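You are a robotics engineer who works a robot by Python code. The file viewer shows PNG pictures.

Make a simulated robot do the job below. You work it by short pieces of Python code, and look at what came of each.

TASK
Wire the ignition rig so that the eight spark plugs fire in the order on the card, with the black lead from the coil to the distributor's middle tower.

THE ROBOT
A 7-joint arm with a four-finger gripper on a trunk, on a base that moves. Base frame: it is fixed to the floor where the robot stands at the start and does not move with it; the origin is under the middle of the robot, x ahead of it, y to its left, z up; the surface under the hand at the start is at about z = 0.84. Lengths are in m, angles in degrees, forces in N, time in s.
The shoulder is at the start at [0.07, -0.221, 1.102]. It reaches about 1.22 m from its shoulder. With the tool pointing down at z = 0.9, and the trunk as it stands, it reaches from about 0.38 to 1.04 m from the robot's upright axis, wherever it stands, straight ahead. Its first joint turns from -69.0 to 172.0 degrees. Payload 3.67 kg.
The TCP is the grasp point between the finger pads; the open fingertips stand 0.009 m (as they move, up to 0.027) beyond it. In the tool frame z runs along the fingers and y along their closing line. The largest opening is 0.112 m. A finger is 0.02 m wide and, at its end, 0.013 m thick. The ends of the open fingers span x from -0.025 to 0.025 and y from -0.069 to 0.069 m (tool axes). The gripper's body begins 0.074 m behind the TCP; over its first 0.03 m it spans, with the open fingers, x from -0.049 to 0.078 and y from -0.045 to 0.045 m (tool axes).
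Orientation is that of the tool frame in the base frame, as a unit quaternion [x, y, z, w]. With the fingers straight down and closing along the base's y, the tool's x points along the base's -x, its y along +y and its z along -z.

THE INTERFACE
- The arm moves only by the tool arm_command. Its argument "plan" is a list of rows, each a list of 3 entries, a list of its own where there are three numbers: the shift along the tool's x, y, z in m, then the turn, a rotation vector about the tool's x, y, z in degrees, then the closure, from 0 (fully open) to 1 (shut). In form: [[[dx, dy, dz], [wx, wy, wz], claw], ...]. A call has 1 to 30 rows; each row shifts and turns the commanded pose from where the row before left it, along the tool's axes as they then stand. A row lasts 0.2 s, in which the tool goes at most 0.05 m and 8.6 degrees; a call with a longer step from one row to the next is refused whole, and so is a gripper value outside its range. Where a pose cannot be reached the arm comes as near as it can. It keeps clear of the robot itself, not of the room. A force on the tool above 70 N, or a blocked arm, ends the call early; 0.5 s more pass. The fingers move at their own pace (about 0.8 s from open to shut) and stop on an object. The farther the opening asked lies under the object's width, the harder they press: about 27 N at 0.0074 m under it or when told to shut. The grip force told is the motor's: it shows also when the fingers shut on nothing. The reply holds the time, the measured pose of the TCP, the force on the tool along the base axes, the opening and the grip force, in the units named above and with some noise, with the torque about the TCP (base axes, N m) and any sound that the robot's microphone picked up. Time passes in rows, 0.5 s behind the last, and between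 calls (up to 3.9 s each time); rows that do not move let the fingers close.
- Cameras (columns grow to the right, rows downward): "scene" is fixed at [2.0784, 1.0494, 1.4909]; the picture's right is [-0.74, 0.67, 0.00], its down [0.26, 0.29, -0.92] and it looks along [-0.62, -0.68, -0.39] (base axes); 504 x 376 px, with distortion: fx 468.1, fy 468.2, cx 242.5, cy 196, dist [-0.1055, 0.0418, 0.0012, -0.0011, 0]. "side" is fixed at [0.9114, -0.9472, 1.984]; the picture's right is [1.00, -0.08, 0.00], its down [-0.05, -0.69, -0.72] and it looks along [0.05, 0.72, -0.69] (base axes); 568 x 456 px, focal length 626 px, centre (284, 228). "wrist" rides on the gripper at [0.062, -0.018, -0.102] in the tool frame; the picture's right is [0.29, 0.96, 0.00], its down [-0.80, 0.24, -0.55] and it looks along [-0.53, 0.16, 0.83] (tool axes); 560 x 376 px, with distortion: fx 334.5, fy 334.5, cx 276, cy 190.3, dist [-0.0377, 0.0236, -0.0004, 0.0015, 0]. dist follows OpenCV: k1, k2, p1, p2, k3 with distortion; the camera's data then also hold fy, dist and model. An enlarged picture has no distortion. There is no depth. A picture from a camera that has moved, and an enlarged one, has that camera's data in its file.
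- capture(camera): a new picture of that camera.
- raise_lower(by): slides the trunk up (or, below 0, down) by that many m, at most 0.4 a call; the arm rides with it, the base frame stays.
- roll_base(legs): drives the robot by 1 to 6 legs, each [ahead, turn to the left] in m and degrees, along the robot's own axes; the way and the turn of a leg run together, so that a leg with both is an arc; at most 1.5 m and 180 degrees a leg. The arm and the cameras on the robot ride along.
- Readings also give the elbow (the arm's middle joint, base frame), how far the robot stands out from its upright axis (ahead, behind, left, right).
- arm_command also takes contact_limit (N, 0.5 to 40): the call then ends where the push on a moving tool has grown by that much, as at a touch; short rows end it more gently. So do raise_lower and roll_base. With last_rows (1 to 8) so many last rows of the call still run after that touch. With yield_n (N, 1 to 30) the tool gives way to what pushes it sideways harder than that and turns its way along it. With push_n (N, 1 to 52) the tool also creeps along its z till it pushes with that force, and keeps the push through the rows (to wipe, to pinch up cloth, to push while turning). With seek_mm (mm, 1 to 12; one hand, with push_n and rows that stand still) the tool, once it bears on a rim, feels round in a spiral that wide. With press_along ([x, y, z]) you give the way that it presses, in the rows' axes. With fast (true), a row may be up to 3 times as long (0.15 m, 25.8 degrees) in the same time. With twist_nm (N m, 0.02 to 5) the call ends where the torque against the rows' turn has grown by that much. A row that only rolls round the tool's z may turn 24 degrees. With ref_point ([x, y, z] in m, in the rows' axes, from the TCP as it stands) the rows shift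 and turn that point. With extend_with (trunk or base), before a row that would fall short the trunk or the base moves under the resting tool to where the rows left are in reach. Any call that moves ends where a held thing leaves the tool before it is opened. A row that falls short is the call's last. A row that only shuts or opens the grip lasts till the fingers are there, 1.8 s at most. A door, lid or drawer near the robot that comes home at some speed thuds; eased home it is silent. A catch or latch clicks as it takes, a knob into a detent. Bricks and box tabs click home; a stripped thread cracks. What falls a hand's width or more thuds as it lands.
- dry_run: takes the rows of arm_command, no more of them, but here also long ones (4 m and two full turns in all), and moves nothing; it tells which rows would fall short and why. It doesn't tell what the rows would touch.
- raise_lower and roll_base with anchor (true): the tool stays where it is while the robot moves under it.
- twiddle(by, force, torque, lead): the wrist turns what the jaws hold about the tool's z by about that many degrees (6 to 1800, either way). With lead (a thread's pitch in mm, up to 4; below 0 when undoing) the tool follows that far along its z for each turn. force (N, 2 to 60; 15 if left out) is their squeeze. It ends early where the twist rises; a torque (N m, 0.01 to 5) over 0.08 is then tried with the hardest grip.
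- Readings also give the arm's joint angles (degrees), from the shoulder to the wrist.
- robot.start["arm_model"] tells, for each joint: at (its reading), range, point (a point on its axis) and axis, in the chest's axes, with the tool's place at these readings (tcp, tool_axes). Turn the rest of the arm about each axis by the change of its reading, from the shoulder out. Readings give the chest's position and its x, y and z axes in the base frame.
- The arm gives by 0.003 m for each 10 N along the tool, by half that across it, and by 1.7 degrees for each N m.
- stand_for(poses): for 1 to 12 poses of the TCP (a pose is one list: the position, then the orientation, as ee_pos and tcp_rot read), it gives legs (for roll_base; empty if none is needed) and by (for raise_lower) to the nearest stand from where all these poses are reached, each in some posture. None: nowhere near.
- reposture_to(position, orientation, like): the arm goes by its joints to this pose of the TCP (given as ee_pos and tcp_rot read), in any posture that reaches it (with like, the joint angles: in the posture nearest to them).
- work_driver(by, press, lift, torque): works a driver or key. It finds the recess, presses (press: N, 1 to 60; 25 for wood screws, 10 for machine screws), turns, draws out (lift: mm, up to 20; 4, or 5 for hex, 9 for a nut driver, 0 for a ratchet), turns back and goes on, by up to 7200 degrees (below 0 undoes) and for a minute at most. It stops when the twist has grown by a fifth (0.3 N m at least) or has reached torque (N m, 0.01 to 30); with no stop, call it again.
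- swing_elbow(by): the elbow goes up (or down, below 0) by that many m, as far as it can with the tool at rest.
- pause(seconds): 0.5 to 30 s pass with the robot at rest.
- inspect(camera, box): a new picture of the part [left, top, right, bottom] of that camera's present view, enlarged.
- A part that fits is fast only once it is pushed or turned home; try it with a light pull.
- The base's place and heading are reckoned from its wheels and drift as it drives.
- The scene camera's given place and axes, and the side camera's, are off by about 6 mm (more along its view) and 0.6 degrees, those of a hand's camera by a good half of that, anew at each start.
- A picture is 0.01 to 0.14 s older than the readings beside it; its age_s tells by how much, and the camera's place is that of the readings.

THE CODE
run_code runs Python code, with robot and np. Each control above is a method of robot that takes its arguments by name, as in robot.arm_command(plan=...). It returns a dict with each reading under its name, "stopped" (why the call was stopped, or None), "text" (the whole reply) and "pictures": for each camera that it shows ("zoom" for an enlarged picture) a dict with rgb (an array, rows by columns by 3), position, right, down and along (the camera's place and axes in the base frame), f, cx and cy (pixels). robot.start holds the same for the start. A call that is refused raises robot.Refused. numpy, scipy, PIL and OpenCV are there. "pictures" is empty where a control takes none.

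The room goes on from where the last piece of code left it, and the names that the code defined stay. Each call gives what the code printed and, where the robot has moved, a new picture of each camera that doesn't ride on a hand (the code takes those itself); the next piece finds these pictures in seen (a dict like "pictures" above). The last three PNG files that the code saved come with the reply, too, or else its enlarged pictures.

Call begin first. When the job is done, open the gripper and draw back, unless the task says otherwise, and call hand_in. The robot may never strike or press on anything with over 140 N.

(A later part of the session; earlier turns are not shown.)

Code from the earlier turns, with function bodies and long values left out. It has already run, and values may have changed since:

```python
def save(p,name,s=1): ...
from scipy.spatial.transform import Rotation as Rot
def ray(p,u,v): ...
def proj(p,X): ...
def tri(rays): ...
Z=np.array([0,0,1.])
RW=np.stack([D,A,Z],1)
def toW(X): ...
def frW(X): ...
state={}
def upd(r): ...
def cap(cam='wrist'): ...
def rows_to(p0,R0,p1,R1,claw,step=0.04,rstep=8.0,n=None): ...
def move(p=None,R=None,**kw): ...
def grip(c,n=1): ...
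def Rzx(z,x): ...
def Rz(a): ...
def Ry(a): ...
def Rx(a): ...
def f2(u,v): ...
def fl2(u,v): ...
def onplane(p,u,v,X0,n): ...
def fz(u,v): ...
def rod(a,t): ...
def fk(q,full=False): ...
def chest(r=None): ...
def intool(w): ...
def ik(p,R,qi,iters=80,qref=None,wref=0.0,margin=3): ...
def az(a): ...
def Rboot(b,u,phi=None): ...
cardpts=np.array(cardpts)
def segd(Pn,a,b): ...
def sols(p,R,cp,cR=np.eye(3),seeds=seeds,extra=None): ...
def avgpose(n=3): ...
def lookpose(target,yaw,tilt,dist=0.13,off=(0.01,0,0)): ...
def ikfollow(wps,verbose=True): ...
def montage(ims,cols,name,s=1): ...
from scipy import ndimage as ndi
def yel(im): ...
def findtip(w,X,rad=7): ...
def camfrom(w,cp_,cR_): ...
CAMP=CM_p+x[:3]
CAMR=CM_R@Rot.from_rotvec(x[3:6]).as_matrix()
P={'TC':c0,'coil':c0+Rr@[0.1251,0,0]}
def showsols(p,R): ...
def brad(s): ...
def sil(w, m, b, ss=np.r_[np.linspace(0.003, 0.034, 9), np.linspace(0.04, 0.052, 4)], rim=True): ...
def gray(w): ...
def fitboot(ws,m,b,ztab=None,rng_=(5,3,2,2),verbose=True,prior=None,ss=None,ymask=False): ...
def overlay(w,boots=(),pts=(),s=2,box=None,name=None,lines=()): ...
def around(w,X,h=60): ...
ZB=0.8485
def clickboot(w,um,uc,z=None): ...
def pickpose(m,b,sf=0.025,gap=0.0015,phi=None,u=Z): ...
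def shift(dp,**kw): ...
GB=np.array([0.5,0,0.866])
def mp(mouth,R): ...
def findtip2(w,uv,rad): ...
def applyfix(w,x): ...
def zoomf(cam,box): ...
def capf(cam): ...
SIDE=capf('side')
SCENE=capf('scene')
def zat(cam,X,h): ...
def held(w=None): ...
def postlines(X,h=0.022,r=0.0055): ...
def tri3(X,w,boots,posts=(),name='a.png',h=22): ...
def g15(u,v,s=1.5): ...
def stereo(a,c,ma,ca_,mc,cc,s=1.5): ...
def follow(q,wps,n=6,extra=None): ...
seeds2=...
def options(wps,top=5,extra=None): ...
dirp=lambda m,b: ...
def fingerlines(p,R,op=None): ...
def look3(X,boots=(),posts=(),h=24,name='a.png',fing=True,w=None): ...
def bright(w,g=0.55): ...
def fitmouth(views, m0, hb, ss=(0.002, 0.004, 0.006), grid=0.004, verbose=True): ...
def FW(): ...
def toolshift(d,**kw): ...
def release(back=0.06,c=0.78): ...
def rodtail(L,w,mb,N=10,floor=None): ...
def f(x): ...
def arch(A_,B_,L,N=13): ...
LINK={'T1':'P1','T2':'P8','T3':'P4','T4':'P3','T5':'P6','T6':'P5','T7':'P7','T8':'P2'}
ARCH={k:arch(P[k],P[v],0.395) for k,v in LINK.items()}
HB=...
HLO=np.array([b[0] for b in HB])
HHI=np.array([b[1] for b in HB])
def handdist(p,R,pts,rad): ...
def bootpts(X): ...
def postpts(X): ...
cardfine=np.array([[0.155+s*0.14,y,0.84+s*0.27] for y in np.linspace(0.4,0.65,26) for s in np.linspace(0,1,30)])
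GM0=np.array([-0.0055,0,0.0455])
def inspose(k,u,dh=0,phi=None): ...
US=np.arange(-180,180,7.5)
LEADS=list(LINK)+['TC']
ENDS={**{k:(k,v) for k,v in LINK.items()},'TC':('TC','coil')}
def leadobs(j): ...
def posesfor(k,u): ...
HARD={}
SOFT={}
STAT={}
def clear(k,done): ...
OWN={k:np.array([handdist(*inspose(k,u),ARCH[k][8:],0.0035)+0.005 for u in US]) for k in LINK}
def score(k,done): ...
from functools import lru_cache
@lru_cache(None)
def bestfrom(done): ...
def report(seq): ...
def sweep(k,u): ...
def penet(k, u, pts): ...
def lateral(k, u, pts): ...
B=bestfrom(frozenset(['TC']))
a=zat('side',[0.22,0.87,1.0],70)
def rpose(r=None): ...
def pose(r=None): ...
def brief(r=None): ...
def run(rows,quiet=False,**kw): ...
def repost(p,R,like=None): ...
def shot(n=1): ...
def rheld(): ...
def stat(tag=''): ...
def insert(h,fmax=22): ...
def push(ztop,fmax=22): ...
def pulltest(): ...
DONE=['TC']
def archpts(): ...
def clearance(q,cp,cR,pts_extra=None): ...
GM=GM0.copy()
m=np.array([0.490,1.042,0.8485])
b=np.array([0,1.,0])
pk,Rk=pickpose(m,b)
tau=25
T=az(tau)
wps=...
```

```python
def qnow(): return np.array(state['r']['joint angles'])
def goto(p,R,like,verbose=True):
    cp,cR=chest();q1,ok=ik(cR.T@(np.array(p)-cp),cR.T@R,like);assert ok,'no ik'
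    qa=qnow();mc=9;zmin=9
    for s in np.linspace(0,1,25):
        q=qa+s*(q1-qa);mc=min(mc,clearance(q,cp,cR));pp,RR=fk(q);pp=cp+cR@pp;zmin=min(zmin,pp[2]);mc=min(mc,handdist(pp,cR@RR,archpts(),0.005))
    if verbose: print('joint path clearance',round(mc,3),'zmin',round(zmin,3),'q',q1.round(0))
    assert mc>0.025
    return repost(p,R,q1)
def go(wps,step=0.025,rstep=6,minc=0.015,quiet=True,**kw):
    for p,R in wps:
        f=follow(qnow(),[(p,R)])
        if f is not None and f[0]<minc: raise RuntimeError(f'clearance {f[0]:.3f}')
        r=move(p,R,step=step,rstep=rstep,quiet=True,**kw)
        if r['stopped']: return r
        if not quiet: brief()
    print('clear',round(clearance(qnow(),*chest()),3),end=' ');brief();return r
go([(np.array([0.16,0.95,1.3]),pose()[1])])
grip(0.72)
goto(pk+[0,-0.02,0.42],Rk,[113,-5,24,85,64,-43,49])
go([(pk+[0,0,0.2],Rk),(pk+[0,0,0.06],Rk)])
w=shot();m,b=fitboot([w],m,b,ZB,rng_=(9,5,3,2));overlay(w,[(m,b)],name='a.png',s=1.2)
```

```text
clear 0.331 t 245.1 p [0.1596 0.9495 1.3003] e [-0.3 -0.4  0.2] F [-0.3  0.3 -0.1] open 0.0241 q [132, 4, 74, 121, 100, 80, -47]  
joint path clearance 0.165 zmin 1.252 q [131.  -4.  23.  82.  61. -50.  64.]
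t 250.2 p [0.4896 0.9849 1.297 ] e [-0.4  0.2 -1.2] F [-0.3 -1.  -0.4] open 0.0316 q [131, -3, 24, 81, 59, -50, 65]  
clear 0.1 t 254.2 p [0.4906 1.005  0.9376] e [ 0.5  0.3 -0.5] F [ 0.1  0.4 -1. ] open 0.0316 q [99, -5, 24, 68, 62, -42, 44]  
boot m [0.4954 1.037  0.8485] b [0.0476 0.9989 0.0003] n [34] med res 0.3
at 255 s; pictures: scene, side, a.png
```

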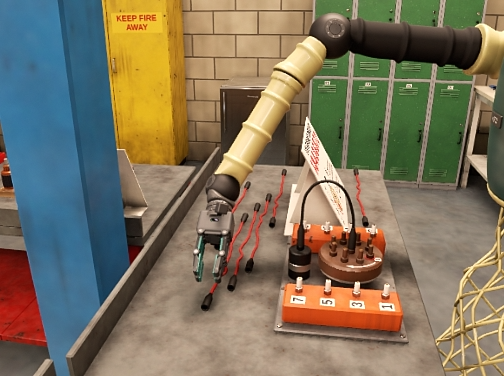

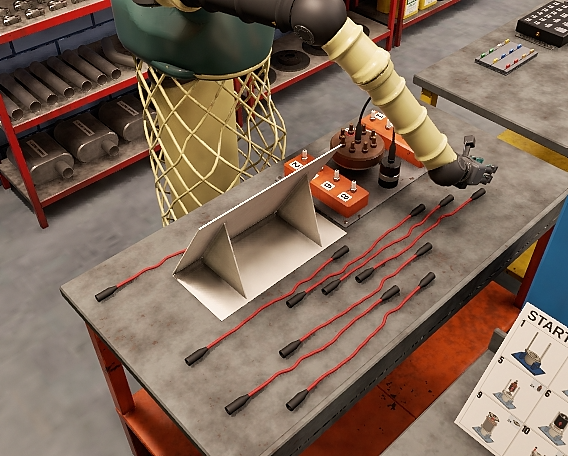

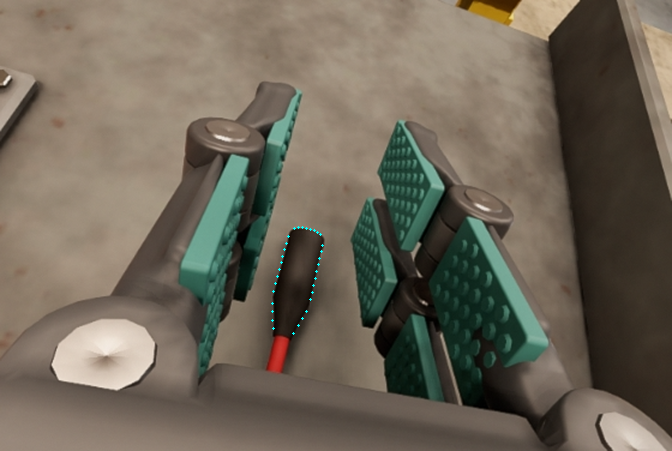

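```python
CA=np.array([-0.025,0,0.027])
def pick_flat(m,b,sf=0.025,phi=None,cl=0.72):
    global GM,GB
    if abs(state['claw']-cl)>0.01: grip(cl)
    p,R=pickpose(m,b,sf,phi=phi);go([(p+[0,0,0.015],R)],step=0.015,minc=0.0,contact_limit=4)
    w=shot();m,b=fitboot([w],m,b,m[2],rng_=(6,3,2));b[2]=0;b/=np.linalg.norm(b)
    p,R=pickpose(m,b,sf,phi=phi);move(p+[0,0,0.007],R,quiet=True,step=0.01)
    r=move(p+[0,0,-0.008],R,step=0.002,contact_limit=2.5,quiet=True,check=False)
    if not r['stopped']: print('no touch');return None
    upd(robot.pause(seconds=0.5));F=FW()[2];shift([0,0,0.0008+max(F,0)*0.0002],quiet=True)
    w=shot();zc=(w['tp']+w['tR']@CA)[2]
    m,b=fitboot([w],m,b,zc+0.0080,rng_=(5,3,2));b[2]=0;b/=np.linalg.norm(b)
    mf,_=fitboot([w],m,b,prior=lambda mm,bb:(bb-b)/0.003,rng_=(2,2),verbose=False)
    print('corner z',round(zc,4),'F',round(F,1),'in tool',w['tR'].T@(m-w['tp']),'free depth',w['tR'].T@(mf-w['tp']))
    p2,R2=pickpose(m,b,sf,phi=phi);p2[2]=w['tp'][2]
    if np.linalg.norm(p2-w['tp'])>0.001: move(p2,R2,quiet=True,step=0.003,check=False)
    p,R=pose();GM=R.T@(m-p);GM[1]=0;GB=R.T@b;GB[1]=0
    grip(1.0,2);print('GM',GM,'open',state['r']['opening'])
    shift([0,0,0.03],step=0.01,quiet=True)
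    w=shot();overlay(bright(w,0.7),[held(w)],box=[170,80,390,340],s=2,name='a.png');return w
w=pick_flat(m,b)
```

```text
clear 0.068 t 257.2 p [0.4928 1.0012 0.8907] e [-0.7  0.1  0.1] F [-0.7  0.2  0.2] open 0.0316 q [95, -4, 25, 66, 64, -39, 42]  
boot m [0.4956 1.0378 0.8485] b [0.0452 0.999  0.0004] n [34] med res 0.49
t 259.9 p [0.4933 1.0013 0.8748] e [-0.6 -0.6  0. ] F [-0.7  0.4  1.3] open 0.0316 q [93, -5, 25, 65, 64, -40, 42]  stopped in row 6: the force on the tool changed by as much as was asked; the commanded pose now lies on the row's line, as far along as the tool got
boot m [0.4945 1.0383 0.8488] b [0.0442 0.999  0.0007] n [34] med res 0.5
corner z 0.8408 F 1.6 in tool [-0.0054 -0.0011  0.045 ] free depth [-0.0067 -0.0007  0.0482]
GM [-0.0056  0.      0.0447] open 0.018
at 265 s; pictures: scene, side, a.png
```

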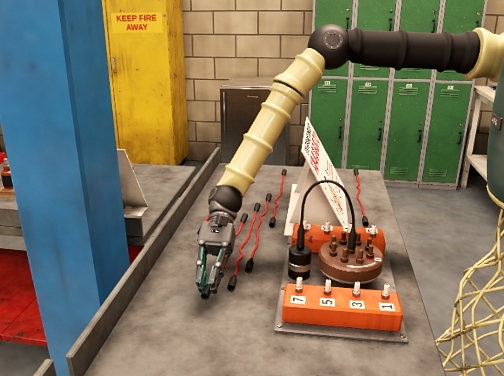

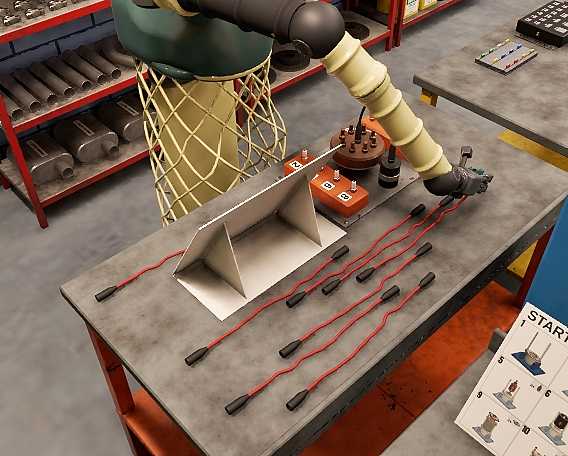

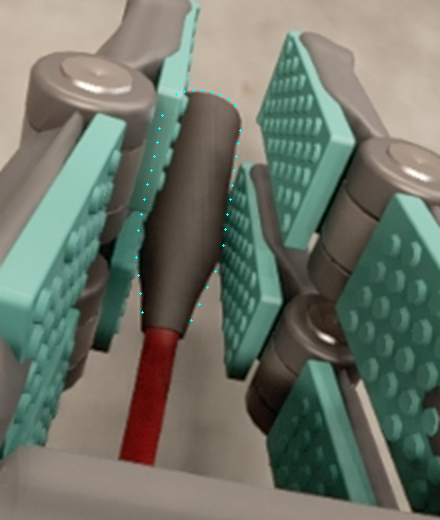

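```python
p,R=pose()
go([(p+[0,-0.05,0.15],R),(p+[0,-0.14,0.3],R),(p+[0,-0.2,0.43],R)],step=0.02)
go([mp([0.47,0.95,1.28],Rboot([0,1,-1.2],[-0.3,1,1])),mp([0.42,1.0,1.27],Rboot(-Z,az(140))),mp(P['P3']+0.19*T+[0,0,0.32],Rboot(-Z,az(tau+180)))],step=0.015,rstep=3.5)
upd(robot.pause(seconds=5))
```

```text
clear 0.283 t 271.3 p [0.4934 0.8011 1.3345] e [ 0.3 -0.8 -1.1] F [ 0.4  0.6 -0.2] open 0.018 q [136, 9, 16, 88, 54, -56, 63]  
clear 0.367 t 287.1 p [0.3094 1.0925 1.2885] e [-0.4 -0.1 -0.4] F [-0.2  0.3 -0.9] open 0.018 q [128, -1, 66, 100, -85, -53, 77]
at 292 s; pictures: scene, side
```

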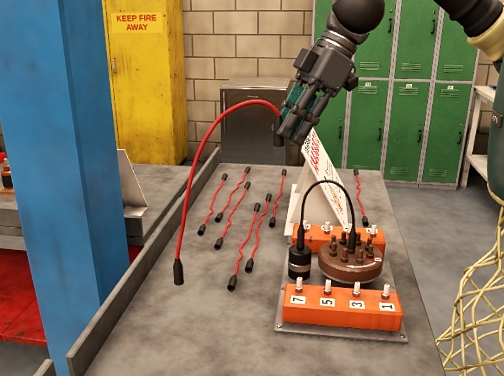

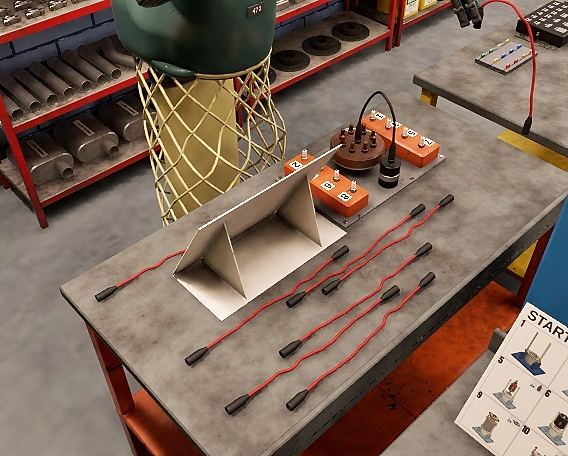

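```python
mt,e=tri([ray(SIDE,526,133),ray(SCENE,179,282)]);print(mt,e,mt-held()[0])
Rp=Rboot(-Z,az(tau+180))
go([mp(P['P3']+0.17*T+[0,0,0.17],Rp),mp(P['P3']+0.08*T+[0,0,0.11],Rp),mp(P['P3']+[0,0,0.04],Rp),mp(P['P3']+[0,0,0.008],Rp)],step=0.012)
def aim(k,off=np.zeros(3),views='sc',grid=0.005):
    w=shot();hm,hb=held(w);X=P[k]+[0,0,0.008];a=zat('side',X,20);c=zat('scene',X,25)
    vs=[v for v,n in((a,'s'),(c,'c')) if n in views]
    mm=fitmouth(vs,hm+off,hb,grid=grid,verbose=False)
    print('mouth-post mm',((mm-P[k])*1000).round(1),' cmd',((hm-P[k])*1000).round(1))
    L=postlines(P[k]);u,v=proj(w,X)[0]
    montage([overlay(bright(w,0.65),[(hm,hb)],box=[u-80,v-75,u+80,v+75],s=2.5,lines=L)[:374,:400],overlay(bright(a,0.65),[(mm,hb)],s=1,lines=L)[41:415,84:484],overlay(bright(c,0.65),[(mm,hb)],s=1,lines=L)[:374,52:452]],3,'a.png')
    state['aim']=(w,a,c);return mm-P[k]
d=aim('P3')
```

```text
[0.521  1.1637 0.9947] [0.0009976360763992076, 0.0009976360763994014] [ 0.1865  0.0597 -0.2584]
clear 0.138 t 301.0 p [0.1373 1.0115 0.9768] e [-0.3 -0.6 -0.2] F [ 0.2  1.5 -1. ] open 0.018 q [110, -10, 51, 122, -131, -56, 125]  
mouth-post mm [-1.3  1.9  7.4]  cmd [-0.1 -0.2  7.9]
at 302 s; pictures: scene, side, a.png
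```

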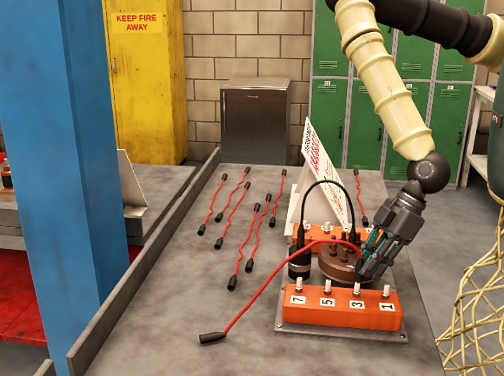

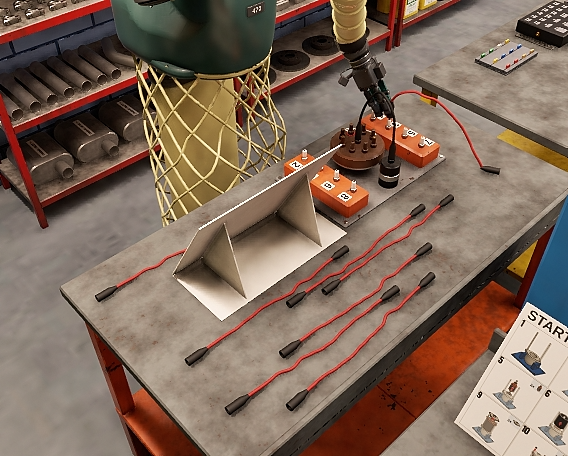

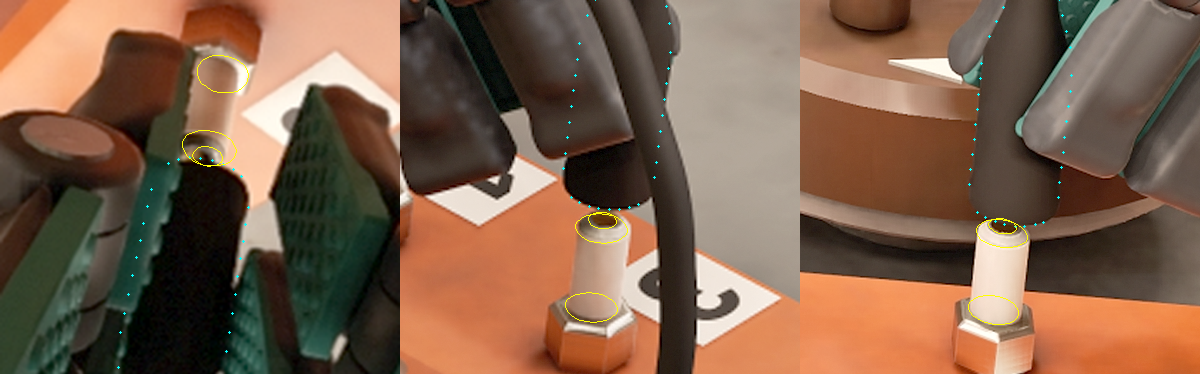

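```python
shift([-d[0],-d[1],0],quiet=True)
ok=insert(d[2])
if ok and pulltest():
    release()
    shift([-0.01,0.0,0.10],step=0.02)
a=zat('side',[0.38,1.1,0.9],75);c=zat('scene',[0.38,1.1,0.9],110);save(a,'a.png',1.5);save(c,'b.png',1.5)
```

```text
entry mouth [0.1641 1.0207 0.9313] F [-0.1  1.3 -0.1] open 0.018  
heard snap
6:-1,0,-0 9:-1,2,0 9:-1,3,2 9:-1,3,3 11:-1,0,3 14:-1,4,3 15:-1,4,5 15:-0,4,7 17:-0,3,9 19:-0,1,10 21:-1,0,10 SNAP
pull [(-0.1, 4.4), (-0.1, -4.6)]
open mouth [0.163  1.0223 0.9123] F [-0.4  0.3  0.6] open 0.0244  
back mouth [0.1357 1.008  0.9641] F [ 0.8 -0.8  0.5] open 0.0244  
t 319.3 p [0.0999 0.9956 1.1009] e [-1.4 -1.2 -0.2] F [-0.   0.1  0.8] open 0.0244 q [122, -5, 61, 131, -119, -57, 122]
at 319 s; pictures: scene, side, a.png, b.png
```

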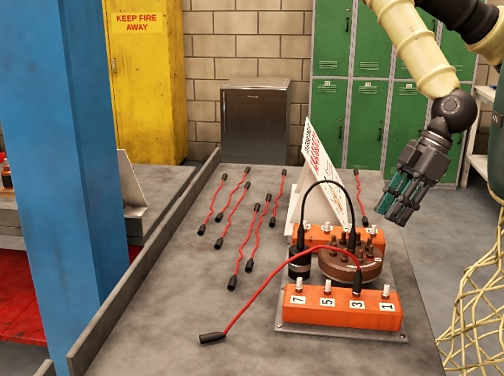

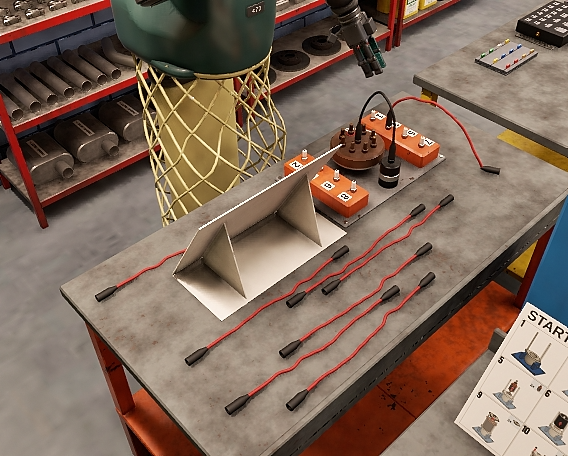

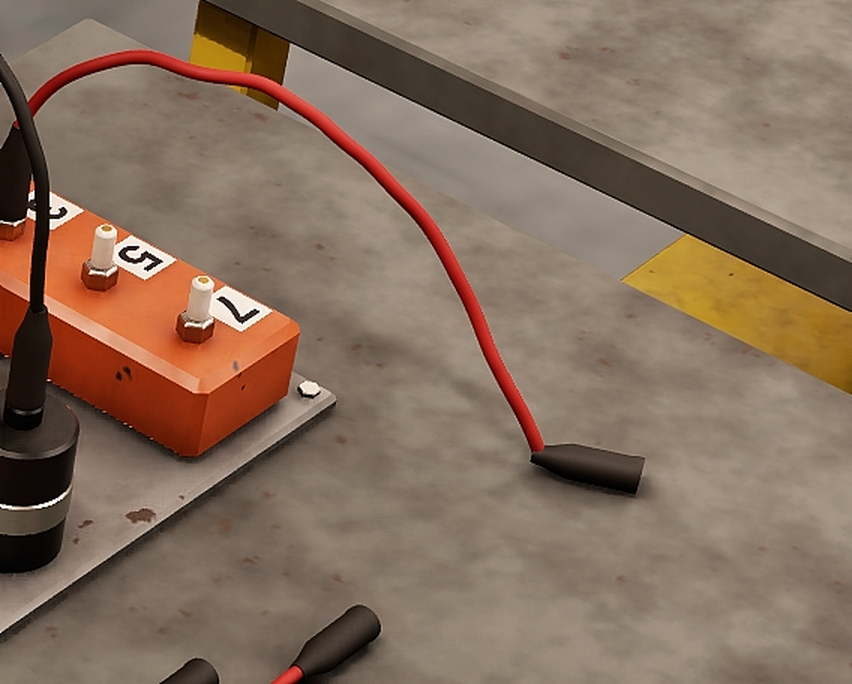

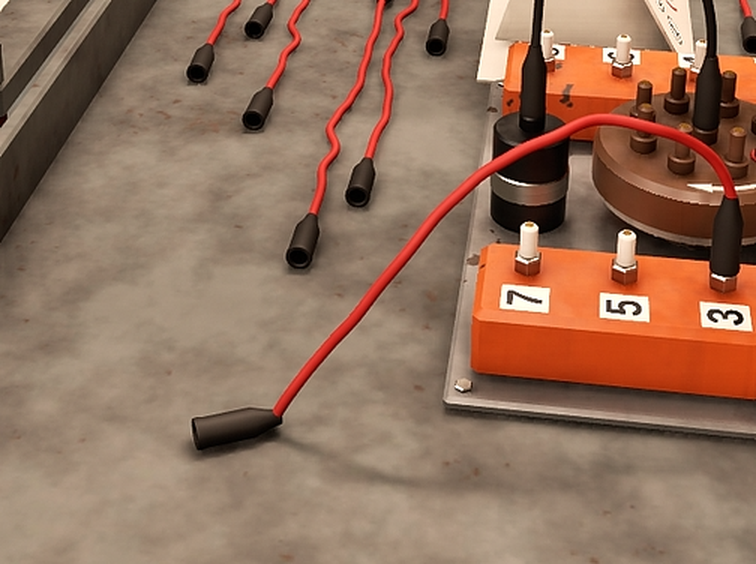

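```python
mt,bt,a2,c2=stereo(a,c,(641,476),(535,457),(196,434),(280,416))
PHI=35.
bt[2]=0;bt/=np.linalg.norm(bt);mt[2]=ZB
pk,Rk=pickpose(mt,bt,0.027);GM=Rk.T@(mt-pk)
ua=np.degrees(np.arctan2(bt[1],bt[0]));print(ua)
wps=[(pk+[0,0,0.3],Rk),(pk,Rk),(pk+[-0.03,-0.01,0.1],Rk),mp([0.40,1.05,1.03],Rboot(-Z,az(35))),mp([0.27,0.95,1.04],Rboot(-Z,az(55))),mp(P['T4']+[0,0,0.03],Rboot(-Z,az(55))),mp(P['T4']+[0,0,-0.022],Rboot(-Z,az(55)))]
op=options(wps)
```

```text
rough [0.4867 1.1505 0.847 ] [0.4387 1.126  0.8461] 0.0539 [0.0001 0.0001] [0.0004 0.0004]
boot m [0.4876 1.1499 0.8461] b [ 0.9093  0.4162 -0.0003] n [33, 32] med res 0.11
24.597841626557997
at 319 s; pictures: 484_zoom.png, 485_zoom.png
```

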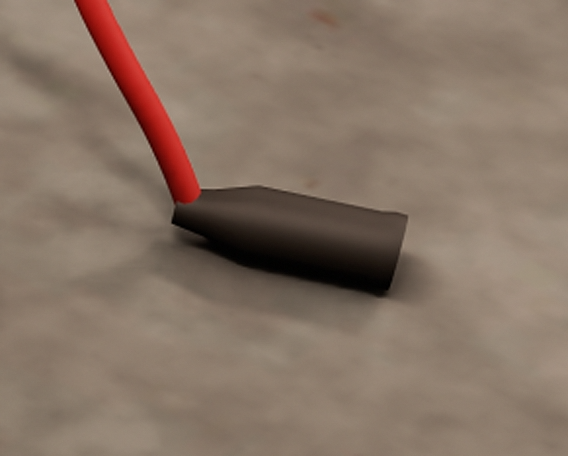

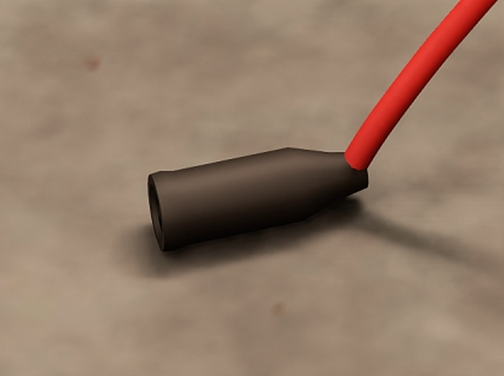

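```python
for i,(p,R) in enumerate(wps):
    s=sols(p,R,*chest(),seeds=seeds2);print(i,p,len(s),[(round(c_,3),q.round(0).tolist()) for c_,q in s[:1]],sorted(set((int(round(q[4]/20)*20),int(round(q[6]/20)*20)) for c_,q in s)))
for n in range(2,len(wps)+1): print(n,len(options(wps[:n],top=0)))
```

```text
0 [0.4559 1.1354 1.1765] 23 [(np.float64(0.228), [128.0, -20.0, 40.0, 90.0, 49.0, 31.0, 126.0])] [(-140, -80), (-140, -60), (0, 40), (20, 60), (40, 80), (40, 100), (40, 120)]
1 [0.4559 1.1354 0.8765] 24 [(np.float64(0.03), [94.0, -20.0, 35.0, 75.0, 26.0, 42.0, 131.0])] [(-160, -80), (-160, -60), (-160, -40), (-20, 20), (-20, 40), (0, 60), (0, 80), (20, 100), (20, 120), (20, 140)]
2 [0.4259 1.1254 0.9765] 24 [(np.float64(0.089), [108.0, -20.0, 37.0, 88.0, -149.0, -43.0, -46.0])] [(-160, -80), (-160, -60), (-140, -40), (-20, 20), (0, 40), (0, 60), (20, 60), (20, 80), (20, 100), (20, 120), (40, 120), (40, 140)]
3 [0.4229 1.066  1.0648] 0 [] []
4 [0.286  0.9729 1.0748] 19 [(np.float64(0.217), [118.0, -20.0, 39.0, 77.0, 148.0, 82.0, 4.0])] [(-80, -160), (-60, -160), (-40, -160), (120, 20), (140, 0), (140, 20)]
5 [0.2265 0.917  1.024 ] 19 [(np.float64(0.137), [121.0, -20.0, 34.0, 91.0, 150.0, 70.0, 6.0])] [(-80, -140), (-60, -160), (-40, -160), (100, 40), (120, 20), (120, 40), (140, 0), (140, 20)]
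6 [0.2265 0.917  0.972 ] 19 [(np.float64(0.106), [115.0, -20.0, 33.0, 89.0, 146.0, 69.0, 8.0])] [(-80, -160), (-80, -140), (-60, -160), (-40, -160), (100, 20), (120, 20), (140, 0), (140, 20)]
2 10
3 10
4 0
5 0
6 0
7 0
at 319 s; pictures: none, as the robot has not moved
```

```python
def Rinc(a,incl,phi=None):
    c_,s_=np.cos(np.radians(incl)),np.sin(np.radians(incl));return Rboot(az(a)*c_-Z*s_,az(a)*s_+Z*c_,phi)
wps=[(pk+[0,0,0.3],Rk),(pk,Rk),(pk+[-0.03,-0.01,0.08],Rk),mp([0.39,1.05,1.03],Rinc(35,45)),mp([0.27,0.95,1.03],Rinc(55,90)),mp(P['T4']+[0,0,0.03],Rinc(55,90)),mp(P['T4']+[0,0,-0.022],Rinc(55,90))]
op=options(wps,top=8)
for o in op[:2]: print(o[3])
```

```text
0.03 3 [ 128.  -20.   40.   90. -131.  -31.  -54.] -> [ 106.  -10.   46.   89.  -51.  -78. -161.]
0.03 3 [128. -20.  40.  90.  49.  31. 126.] -> [106. -10.  46.  89. 129.  78.  19.]
0.023 4 [121. -13.  48.  90.  49.  39. 114.] -> [106.  -9.  46.  89. 128.  79.  20.]
0.014 7 [ 118.  -10.   52.   90. -131.  -42.  -71.] -> [ 104.   -8.   48.   89.  -53.  -80. -159.]
0.002 10 [114.  -7.  57.  90.  47.  46. 104.] -> [102.  -7.  51.  89. 124.  82.  22.]
-0.031 16 [103.  -2.  69.  90.  43.  56.  92.] -> [ 96.  -2.  59.  89. 115.  90.  27.]
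-0.018 5 [ 107.   -4.   64.   90. -135.  -52.  -83.] -> [  99.   -4.   55.   89.  -61.  -87. -155.]
-0.045 4 [87.  2. 87. 90. 34. 67. 77.] -> [ 83.   4.  75.  89. 101. 105.  31.]
[array([  94.,  -20.,   35.,   75., -154.,  -42.,  -49.]), array([ 104.,  -18.,   39.,   87., -151.,  -45.,  -49.]), array([ 115.,   -8.,   49.,   85.,  -61.,  -46., -140.]), array([ 109.,  -13.,   50.,   77.,  -47.,  -89., -166.]), array([ 110.,   -8.,   48.,   91.,  -49.,  -81., -161.]), array([ 106.,  -10.,   46.,   89.,  -51.,  -78., -161.])]
[array([ 94., -20.,  35.,  75.,  26.,  42., 131.]), array([104., -18.,  39.,  87.,  29.,  45., 131.]), array([115.,  -8.,  49.,  85., 119.,  46.,  40.]), array([109., -13.,  50.,  77., 133.,  89.,  14.]), array([110.,  -8.,  48.,  91., 131.,  81.,  19.]), array([106., -10.,  46.,  89., 129.,  78.,  19.])]
at 319 s; pictures: none, as the robot has not moved
```

```python
go([(np.array([0.2,1.05,1.3]),pose()[1])])
grip(0.70)
goto(pk+[0,0,0.40],Rk,op[1][2])
go([(pk+[0,0,0.15],Rk),(pk+[0,0,0.06],Rk)],step=0.015)
w=shot();m,b=fitboot([w],mt,bt,ZB,rng_=(12,6,3,2));overlay(w,[(m,b)],name='a.png',s=1.2)
```

```text
clear 0.375 t 321.6 p [0.2019 1.0492 1.2986] e [ 1.5 -0.7 -1.1] F [-0.2 -0.6  0.4] open 0.0244 q [132, 3, 71, 116, -89, -55, 89]  
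joint path clearance 0.211 zmin 1.245 q [139. -20.  40.  90.  63.  24. 118.]
t 327.4 p [0.4552 1.1361 1.2749] e [-0.7  0.6 -1.6] F [ 0.3  0.7 -1.3] open 0.0337 q [134, -15, 45, 90, 63, 30, 110]  
clear 0.049 t 333.3 p [0.4561 1.1352 0.9369] e [ 0.1 -0.1  0.3] F [-0.1  0.8 -0.4] open 0.0337 q [95, -13, 47, 80, 28, 46, 117]  
boot m [0.4823 1.1452 0.8485] b [ 0.9118  0.4106 -0.0001] n [26] med res 0.44
at 334 s; pictures: scene, side, a.png
```

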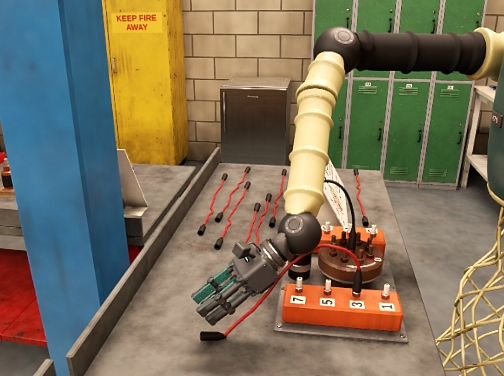

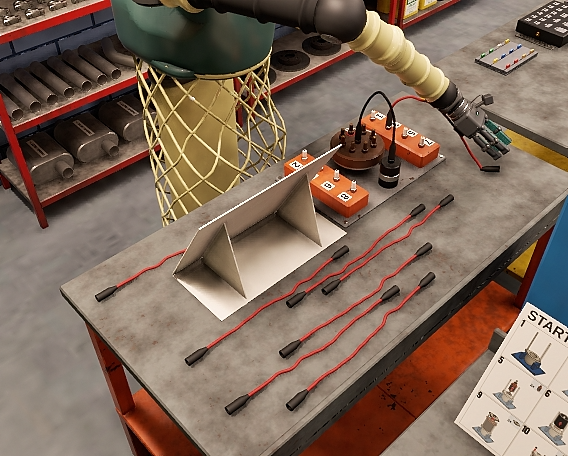

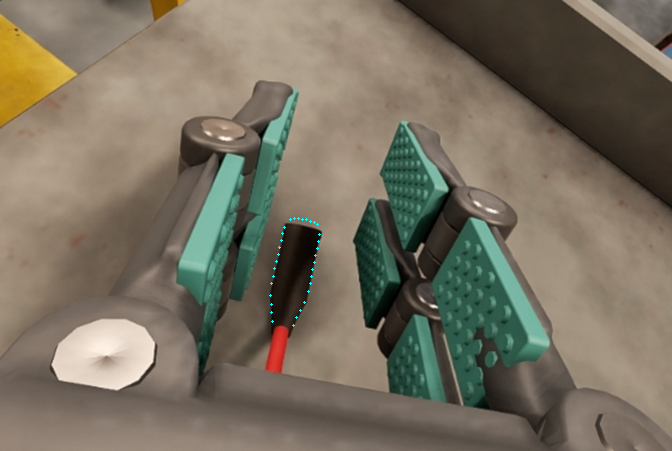

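```python
def edgescore(w,m,b,G,ss=None):
    kw={} if ss is None else dict(ss=ss)
    pts,nr=sil(w,m,b,**kw);nr/=np.linalg.norm(nr,axis=1)[:,None];g=gray(w)
    u0=proj(w,pts);n2=proj(w,pts+nr*0.0005)-u0;n2/=np.linalg.norm(n2,axis=1)[:,None]+1e-9;k=max(1.5,0.0007*w['f']/np.linalg.norm(m-w['position']))
    du=proj(w,m+G)-proj(w,m)
    f=lambda u:ndi.map_coordinates(g,[(u[None,:,1]+du[:,None,1]),(u[None,:,0]+du[:,None,0])],order=1,mode='nearest')
    inner=f(u0-k*n2);wt=np.r_[np.ones(len(pts)-8),np.full(8,1.5)]
    return (np.clip(f(u0+k*n2)-inner,-0.1,0.4)*wt).mean(1)-0.15*np.clip(inner-np.log(110),0,1).mean(1)
def findflat(w,m,b,z=None,rad=0.012,dang=12):
    m=np.array(m,float);m[2]=m[2] if z is None else z;o=np.arange(-rad,rad+1e-9,0.001);G=np.array([[x_,y_,0] for x_ in o for y_ in o]);best=(-9,)
    a0=np.degrees(np.arctan2(b[1],b[0]))
    for da in np.arange(-dang,dang+.1,3):
        bb=az(a0+da);sc=edgescore(w,m,bb,G)
        if sc.max()>best[0]: best=(sc.max(),m+G[sc.argmax()],bb)
    m,b=fitboot([w],best[1],best[2],m[2],rng_=(2.5,2),verbose=False);b[2]=0;b/=np.linalg.norm(b)
    print('flat boot',m,'az %.1f score %.2f'%(np.degrees(np.arctan2(b[1],b[0])),best[0]));return m,b
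m,b=findflat(w,m,b)
ims=[]
for h in (0.035,0.018):
    p,R=pickpose(m,b,0.027);go([(p+[0,0,h],R)],step=0.008,minc=0,contact_limit=4)
    w=shot();m,b=findflat(w,m,b,rad=0.016);ims.append(overlay(w,[(m,b)],box=[130,60,430,340],s=1.35)[:376,:400])
c=zat('scene',m-b*0.07+[0,0,0.05],70);ims.append(c['rgb'][:,52:452]);montage(ims,3,'a.png')
```

```text
flat boot [0.4796 1.1439 0.8485] az 24.1 score 0.45
clear 0.027 t 335.2 p [0.4472 1.1305 0.9135] e [-0.6  0.6  1.6] F [ 0.1 -0.6 -0.2] open 0.0337 q [92, -12, 47, 80, 25, 48, 119]  
flat boot [0.4907 1.1531 0.8485] az 30.6 score 0.44
clear 0.011 t 337.0 p [0.4605 1.135  0.8924] e [-0.2 -0.4 -1.6] F [0.4 1.2 0.7] open 0.0337 q [91, -12, 46, 77, 21, 41, 117]  
flat boot [0.4802 1.1466 0.8485] az 31.5 score 0.19
at 338 s; pictures: scene, side, a.png
```

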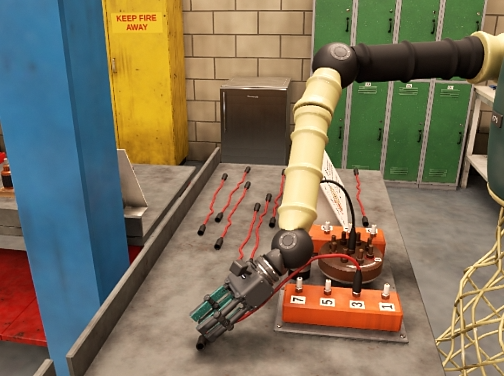

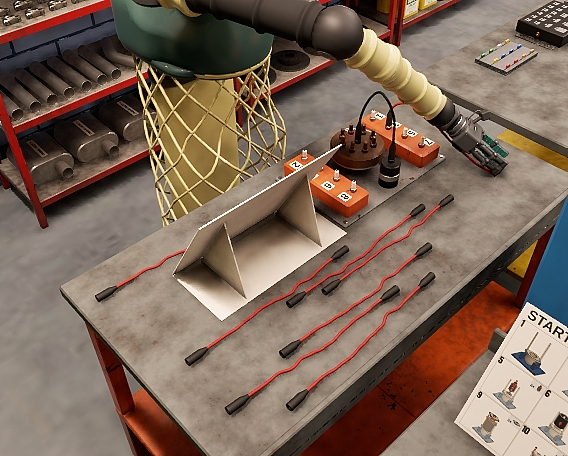

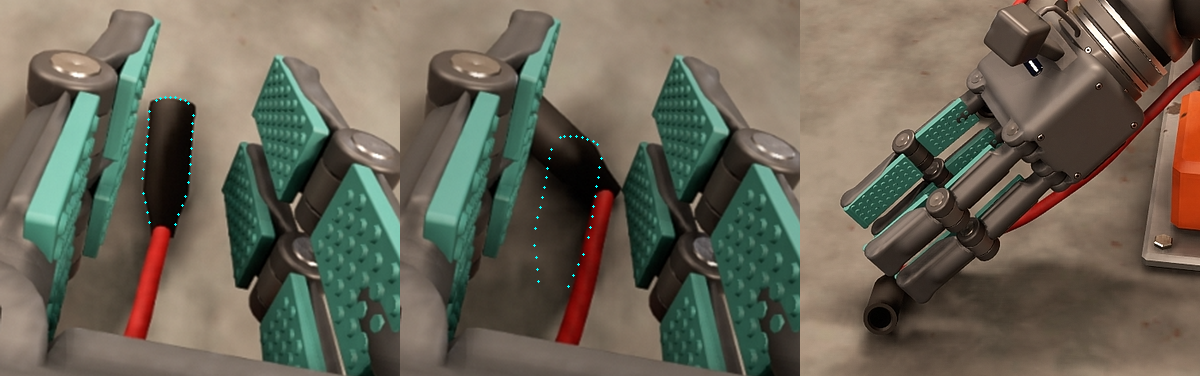

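```python
shift([0,0,0.12],step=0.012)
w=shot();save(w,'c.png',1.2)
a=zat('side',[0.45,1.13,0.88],50);c=zat('scene',[0.45,1.13,0.88],70);save(a,'a.png',1.5);save(c,'b.png',1.5)
```

```text
t 340.1 p [0.4605 1.1365 1.0152] e [-0.2  0.9  0.9] F [0.4 0.5 0.9] open 0.0337 q [102, -10, 49, 85, 30, 41, 114]
at 341 s; pictures: scene, side, c.png, a.png, b.png
```

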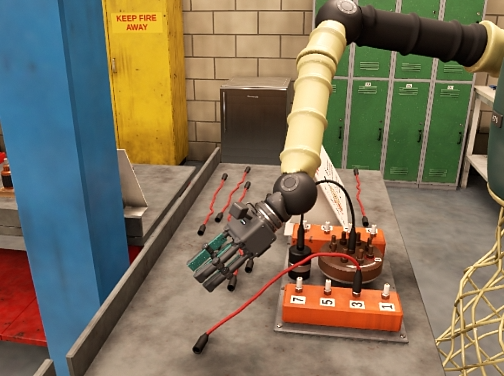

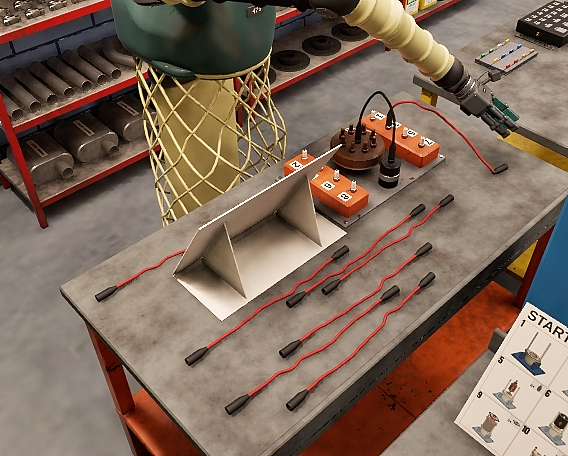

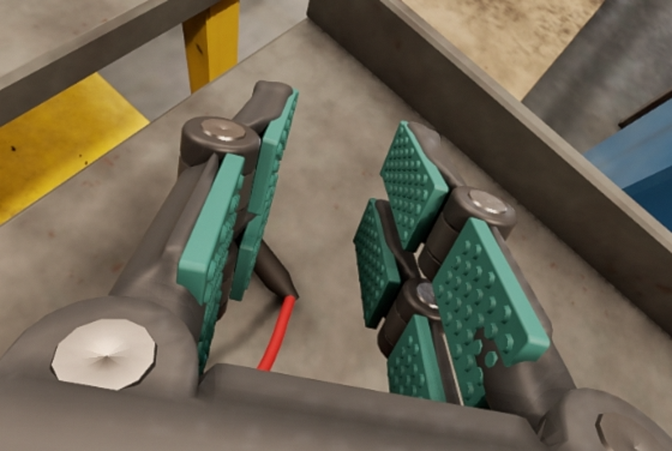

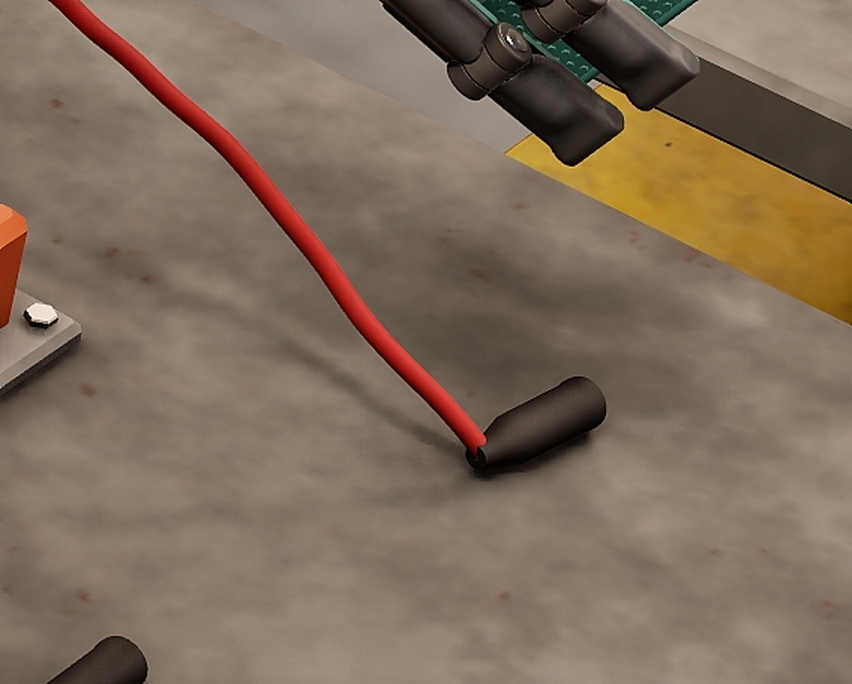

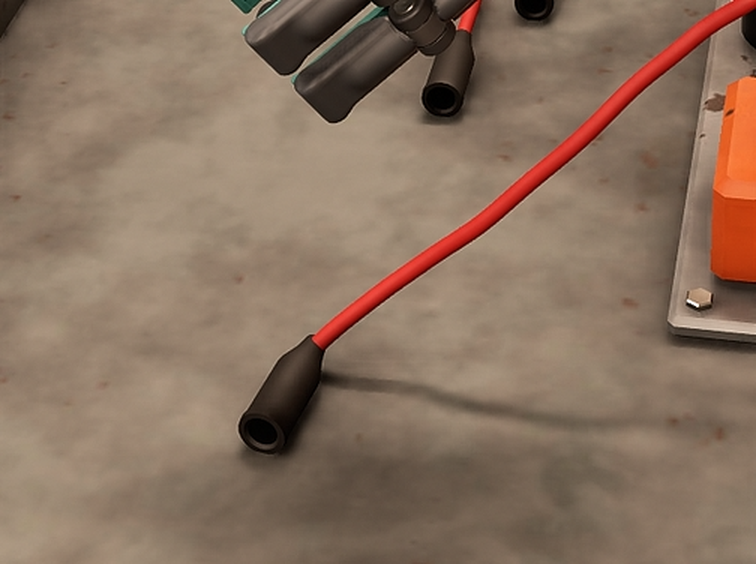

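```python
mt,bt,a2,c2=stereo(a,c,(590,398),(476,459),(261,432),(314,343))
bt[2]=0;bt/=np.linalg.norm(bt);mt[2]=ZB
pk,Rk=pickpose(mt,bt,0.027);GM=Rk.T@(mt-pk)
wps=[(pk+[0,0,0.15],Rk),(pk,Rk),(pk+[-0.03,-0.01,0.08],Rk),mp([0.39,1.05,1.03],Rinc(60,45)),mp([0.27,0.95,1.03],Rinc(55,90)),mp(P['T4']+[0,0,0.03],Rinc(55,90)),mp(P['T4']+[0,0,-0.022],Rinc(55,90))]
print(follow(qnow(),wps));op=options(wps,top=4)
```

```text
rough [0.4867 1.1852 0.8483] [0.4775 1.1295 0.8466] 0.0565 [0.0001 0.0001] [0.0006 0.0006]
boot m [0.4858 1.1847 0.8467] b [0.1271 0.9913 0.0343] n [31, 21] med res 0.08
None
0.036 3 [ 92.  -0.  60.  68. 161.  18. -67.] -> [114. -19.  35.  89. 144.  70.  10.]
0.027 3 [ 90.   1.  63.  68. 152.  19. -61.] -> [114. -19.  35.  89. 144.  70.  10.]
-0.004 13 [ 77.   4.  85.  68. 110.  30. -37.] -> [102.  -7.  51.  89. 123.  83.  22.]
0.015 3 [ 87.   2.  68.  68. 141.  20. -53.] -> [114. -19.  35.  89. 144.  69.  10.]
at 341 s; pictures: 513_zoom.png, 514_zoom.png
```

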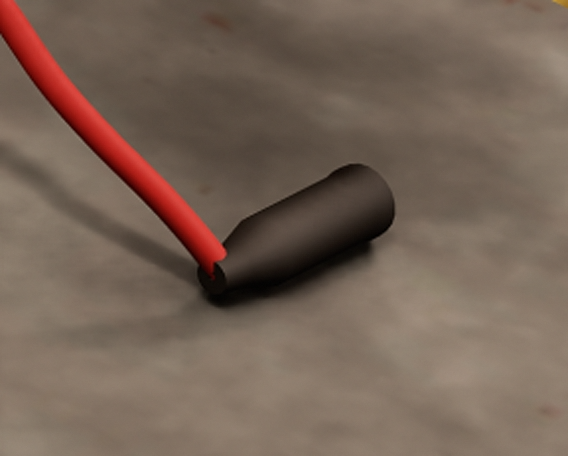

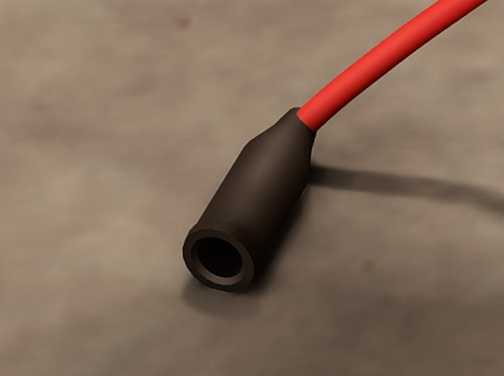

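```python
def drywps(wps):
    p,R=pose();rows=[]
    for p1,R1 in wps: rows+=rows_to(p,R,p1,R1,state['claw'],0.15,30);p,R=np.array(p1),R1
    t=robot.dry_run(plan=rows[:30])['text'];print('dry:',len(rows),t[:400]);return 'every row is in reach' in t
go([(pose()[0]+[0.02,0,0.2],pose()[1])])
goto(pk+[0,0,0.33],Rk,op[0][2])
go([(pk+[0,0,0.15],Rk),(pk+[0,0,0.05],Rk)],step=0.015)
drywps(wps[1:])
w=shot();m,b=findflat(w,mt,bt,ZB);overlay(w,[(m,b)],name='a.png',s=1.2)
```

```text
clear 0.255 t 342.9 p [0.4795 1.1348 1.2137] e [-1.  -0.6 -0.5] F [ 0.3  0.2 -0.6] open 0.0337 q [121, -9, 51, 88, 52, 34, 103]  
joint path clearance 0.247 zmin 1.167 q [106.   2.  62.  74. 161.  22. -56.]
t 347.4 p [0.4819 1.1494 1.2066] e [ 0.5 -0.8  0.1] F [-0.1 -0.6 -0.5] open 0.0337 q [103, 3, 67, 74, 148, 24, -47]  
clear 0.036 t 352.3 p [0.4825 1.15   0.9278] e [ 0.9 -0.1  1.1] F [0.3 0.5 0.3] open 0.0337 q [77, 1, 73, 61, 134, 22, -57]  
dry: 8 every row is in reach
flat boot [0.4806 1.1785 0.8485] az 79.8 score 0.42
at 353 s; pictures: scene, side, a.png
```

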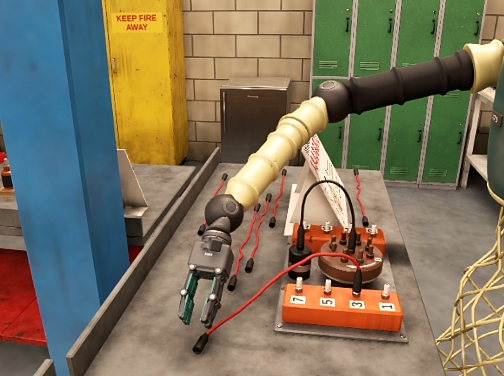

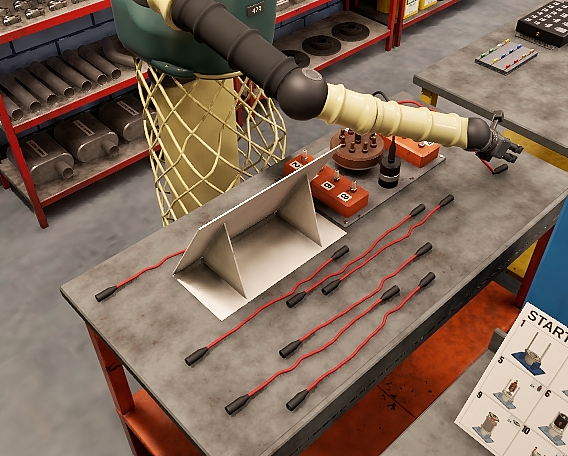

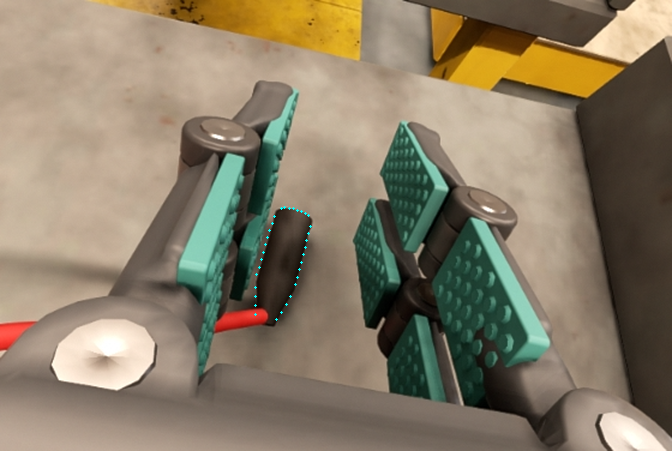

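```python
def elbow(by):
    r=upd(robot.swing_elbow(by=by));print('elbow',toW(r['elbow']).round(2),'clear',round(clearance(qnow(),*chest()),3),end=' ');brief()
elbow(0.06)
def pick_flat(m,b,sf=0.025,cl=0.72,minc=0.0):
    global GM,GB
    if abs(state['claw']-cl)>0.01: grip(cl)
    for h in (0.02,0.009):
        p,R=pickpose(m,b,sf);r=go([(p+[0,0,h],R)],step=0.008,minc=minc,contact_limit=4)
        if r['stopped']: return None
        w=shot();m0=m;m,b=findflat(w,m,b,rad=0.008)
        if np.linalg.norm(m-m0)>0.007: overlay(w,[(m,b)],name='a.png');print('boot moved');state['mb']=(m,b);return None
    p,R=pickpose(m,b,sf);move(p+[0,0,0.007],R,quiet=True,step=0.01,check=False)
    r=move(p+[0,0,-0.008],R,step=0.002,contact_limit=2.5,quiet=True,check=False)
    if not r['stopped']: print('no touch');return None
    upd(robot.pause(seconds=0.5));F=FW()[2];shift([0,0,0.0008+max(F,0)*0.0002],quiet=True)
    w=shot();zc=(w['tp']+w['tR']@CA)[2]
    m,b=findflat(w,m,b,zc+0.0080,rad=0.006,dang=6)
    print('corner z',round(zc,4),'F',round(F,1),'in tool',w['tR'].T@(m-w['tp']))
    im0=overlay(bright(w,0.7),[(m,b)],box=[170,80,390,340],s=2)
    if not 0.833<zc<0.848: save(im0,'a.png');print('odd height');state['mb']=(m,b);return None
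    p2,R2=pickpose(m,b,sf);p2[2]=w['tp'][2]
    if np.linalg.norm(p2-w['tp'])>0.001: move(p2,R2,quiet=True,step=0.003,check=False)
    p,R=pose();GM=R.T@(m-p);GM[1]=0;GB=R.T@b;GB[1]=0
    grip(1.0,2);print('GM',GM,'open',state['r']['opening'])
    shift([0,0,0.02],step=0.01,quiet=True)
    w=shot();montage([im0,overlay(bright(w,0.7),[held(w)],box=[170,80,390,340],s=2)],2,'a.png',0.8);return w
w=pick_flat(m,b,0.027)
```

```text
elbow [0.23 0.61 1.28] clear 0.071 t 354.1 p [0.4813 1.1498 0.9272] e [-0.4 -0.4  0.5] F [1.  0.1 0.1] open 0.0337 q [82, -2, 62, 61, 161, 18, -74]  
clear 0.045 t 356.5 p [0.4733 1.1438 0.8973] e [-0.8 -0.3  0.7] F [ 0.1 -0.7 -0.1] open 0.0313 q [79, -1, 63, 62, 154, 15, -69]  
flat boot [0.4809 1.1784 0.8485] az 79.9 score 0.42
clear 0.033 t 357.9 p [0.4738 1.1436 0.8857] e [-0.8 -0.4  0.2] F [0.  0.2 0.2] open 0.0313 q [77, -1, 65, 61, 148, 16, -66]  
flat boot [0.481  1.1793 0.8485] az 79.6 score 0.41
t 360.9 p [0.4755 1.1448 0.876 ] e [ 0.8 -0.3  0. ] F [0.5 0.4 1.8] open 0.0313 q [74, 0, 69, 60, 138, 17, -60]  stopped in row 6: the force on the tool changed by as much as was asked; the commanded pose now lies on the row's line, as far along as the tool got
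flat boot [0.481  1.1788 0.849 ] az 77.7 score 0.34
corner z 0.841 F 1.0 in tool [-0.0032  0.0001  0.0441]
GM [-0.003   0.      0.0445] open 0.0187
at 366 s; pictures: scene, side, a.png
```

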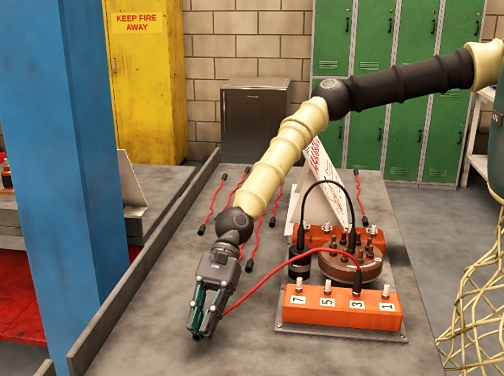

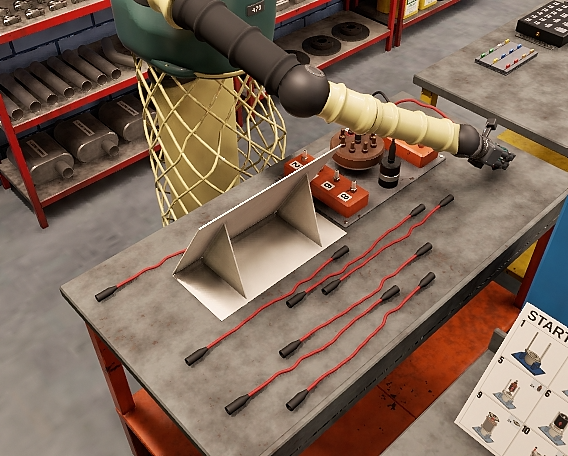

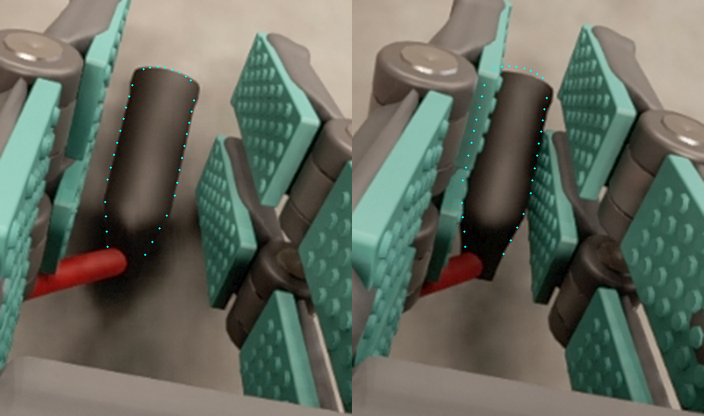

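```python
GM=GM-GB*0.001
p,R=pose()
wps=[(p+[-0.03,-0.01,0.08],R),mp([0.39,1.05,1.03],Rinc(60,45)),mp([0.27,0.96,1.02],Rinc(55,90)),mp(P['T4']+[0,0,0.03],Rinc(55,90))]
assert drywps(wps)
go(wps,step=0.012,rstep=4)
go([mp(P['T4']+[0,0,0.009],Rinc(55,90))],step=0.01)
d=aim('T4',grid=0.009)
```

```text
dry: 6 every row is in reach
clear 0.13 t 376.2 p [0.2249 0.9176 1.0229] e [-1.3  0.5 -0. ] F [0.3 0.2 0.1] open 0.0187 q [109, -8, 49, 91, 130, 81, 20]  
clear 0.114 t 377.7 p [0.2271 0.9167 1.0011] e [ 0.5 -0.2 -0.7] F [-0.1 -0.7  0.2] open 0.0187 q [107, -8, 48, 90, 129, 81, 20]  
mouth-post mm [ 6.2  5.9 12.7]  cmd [ 0.1 -0.   8.8]
at 378 s; pictures: scene, side, a.png
```

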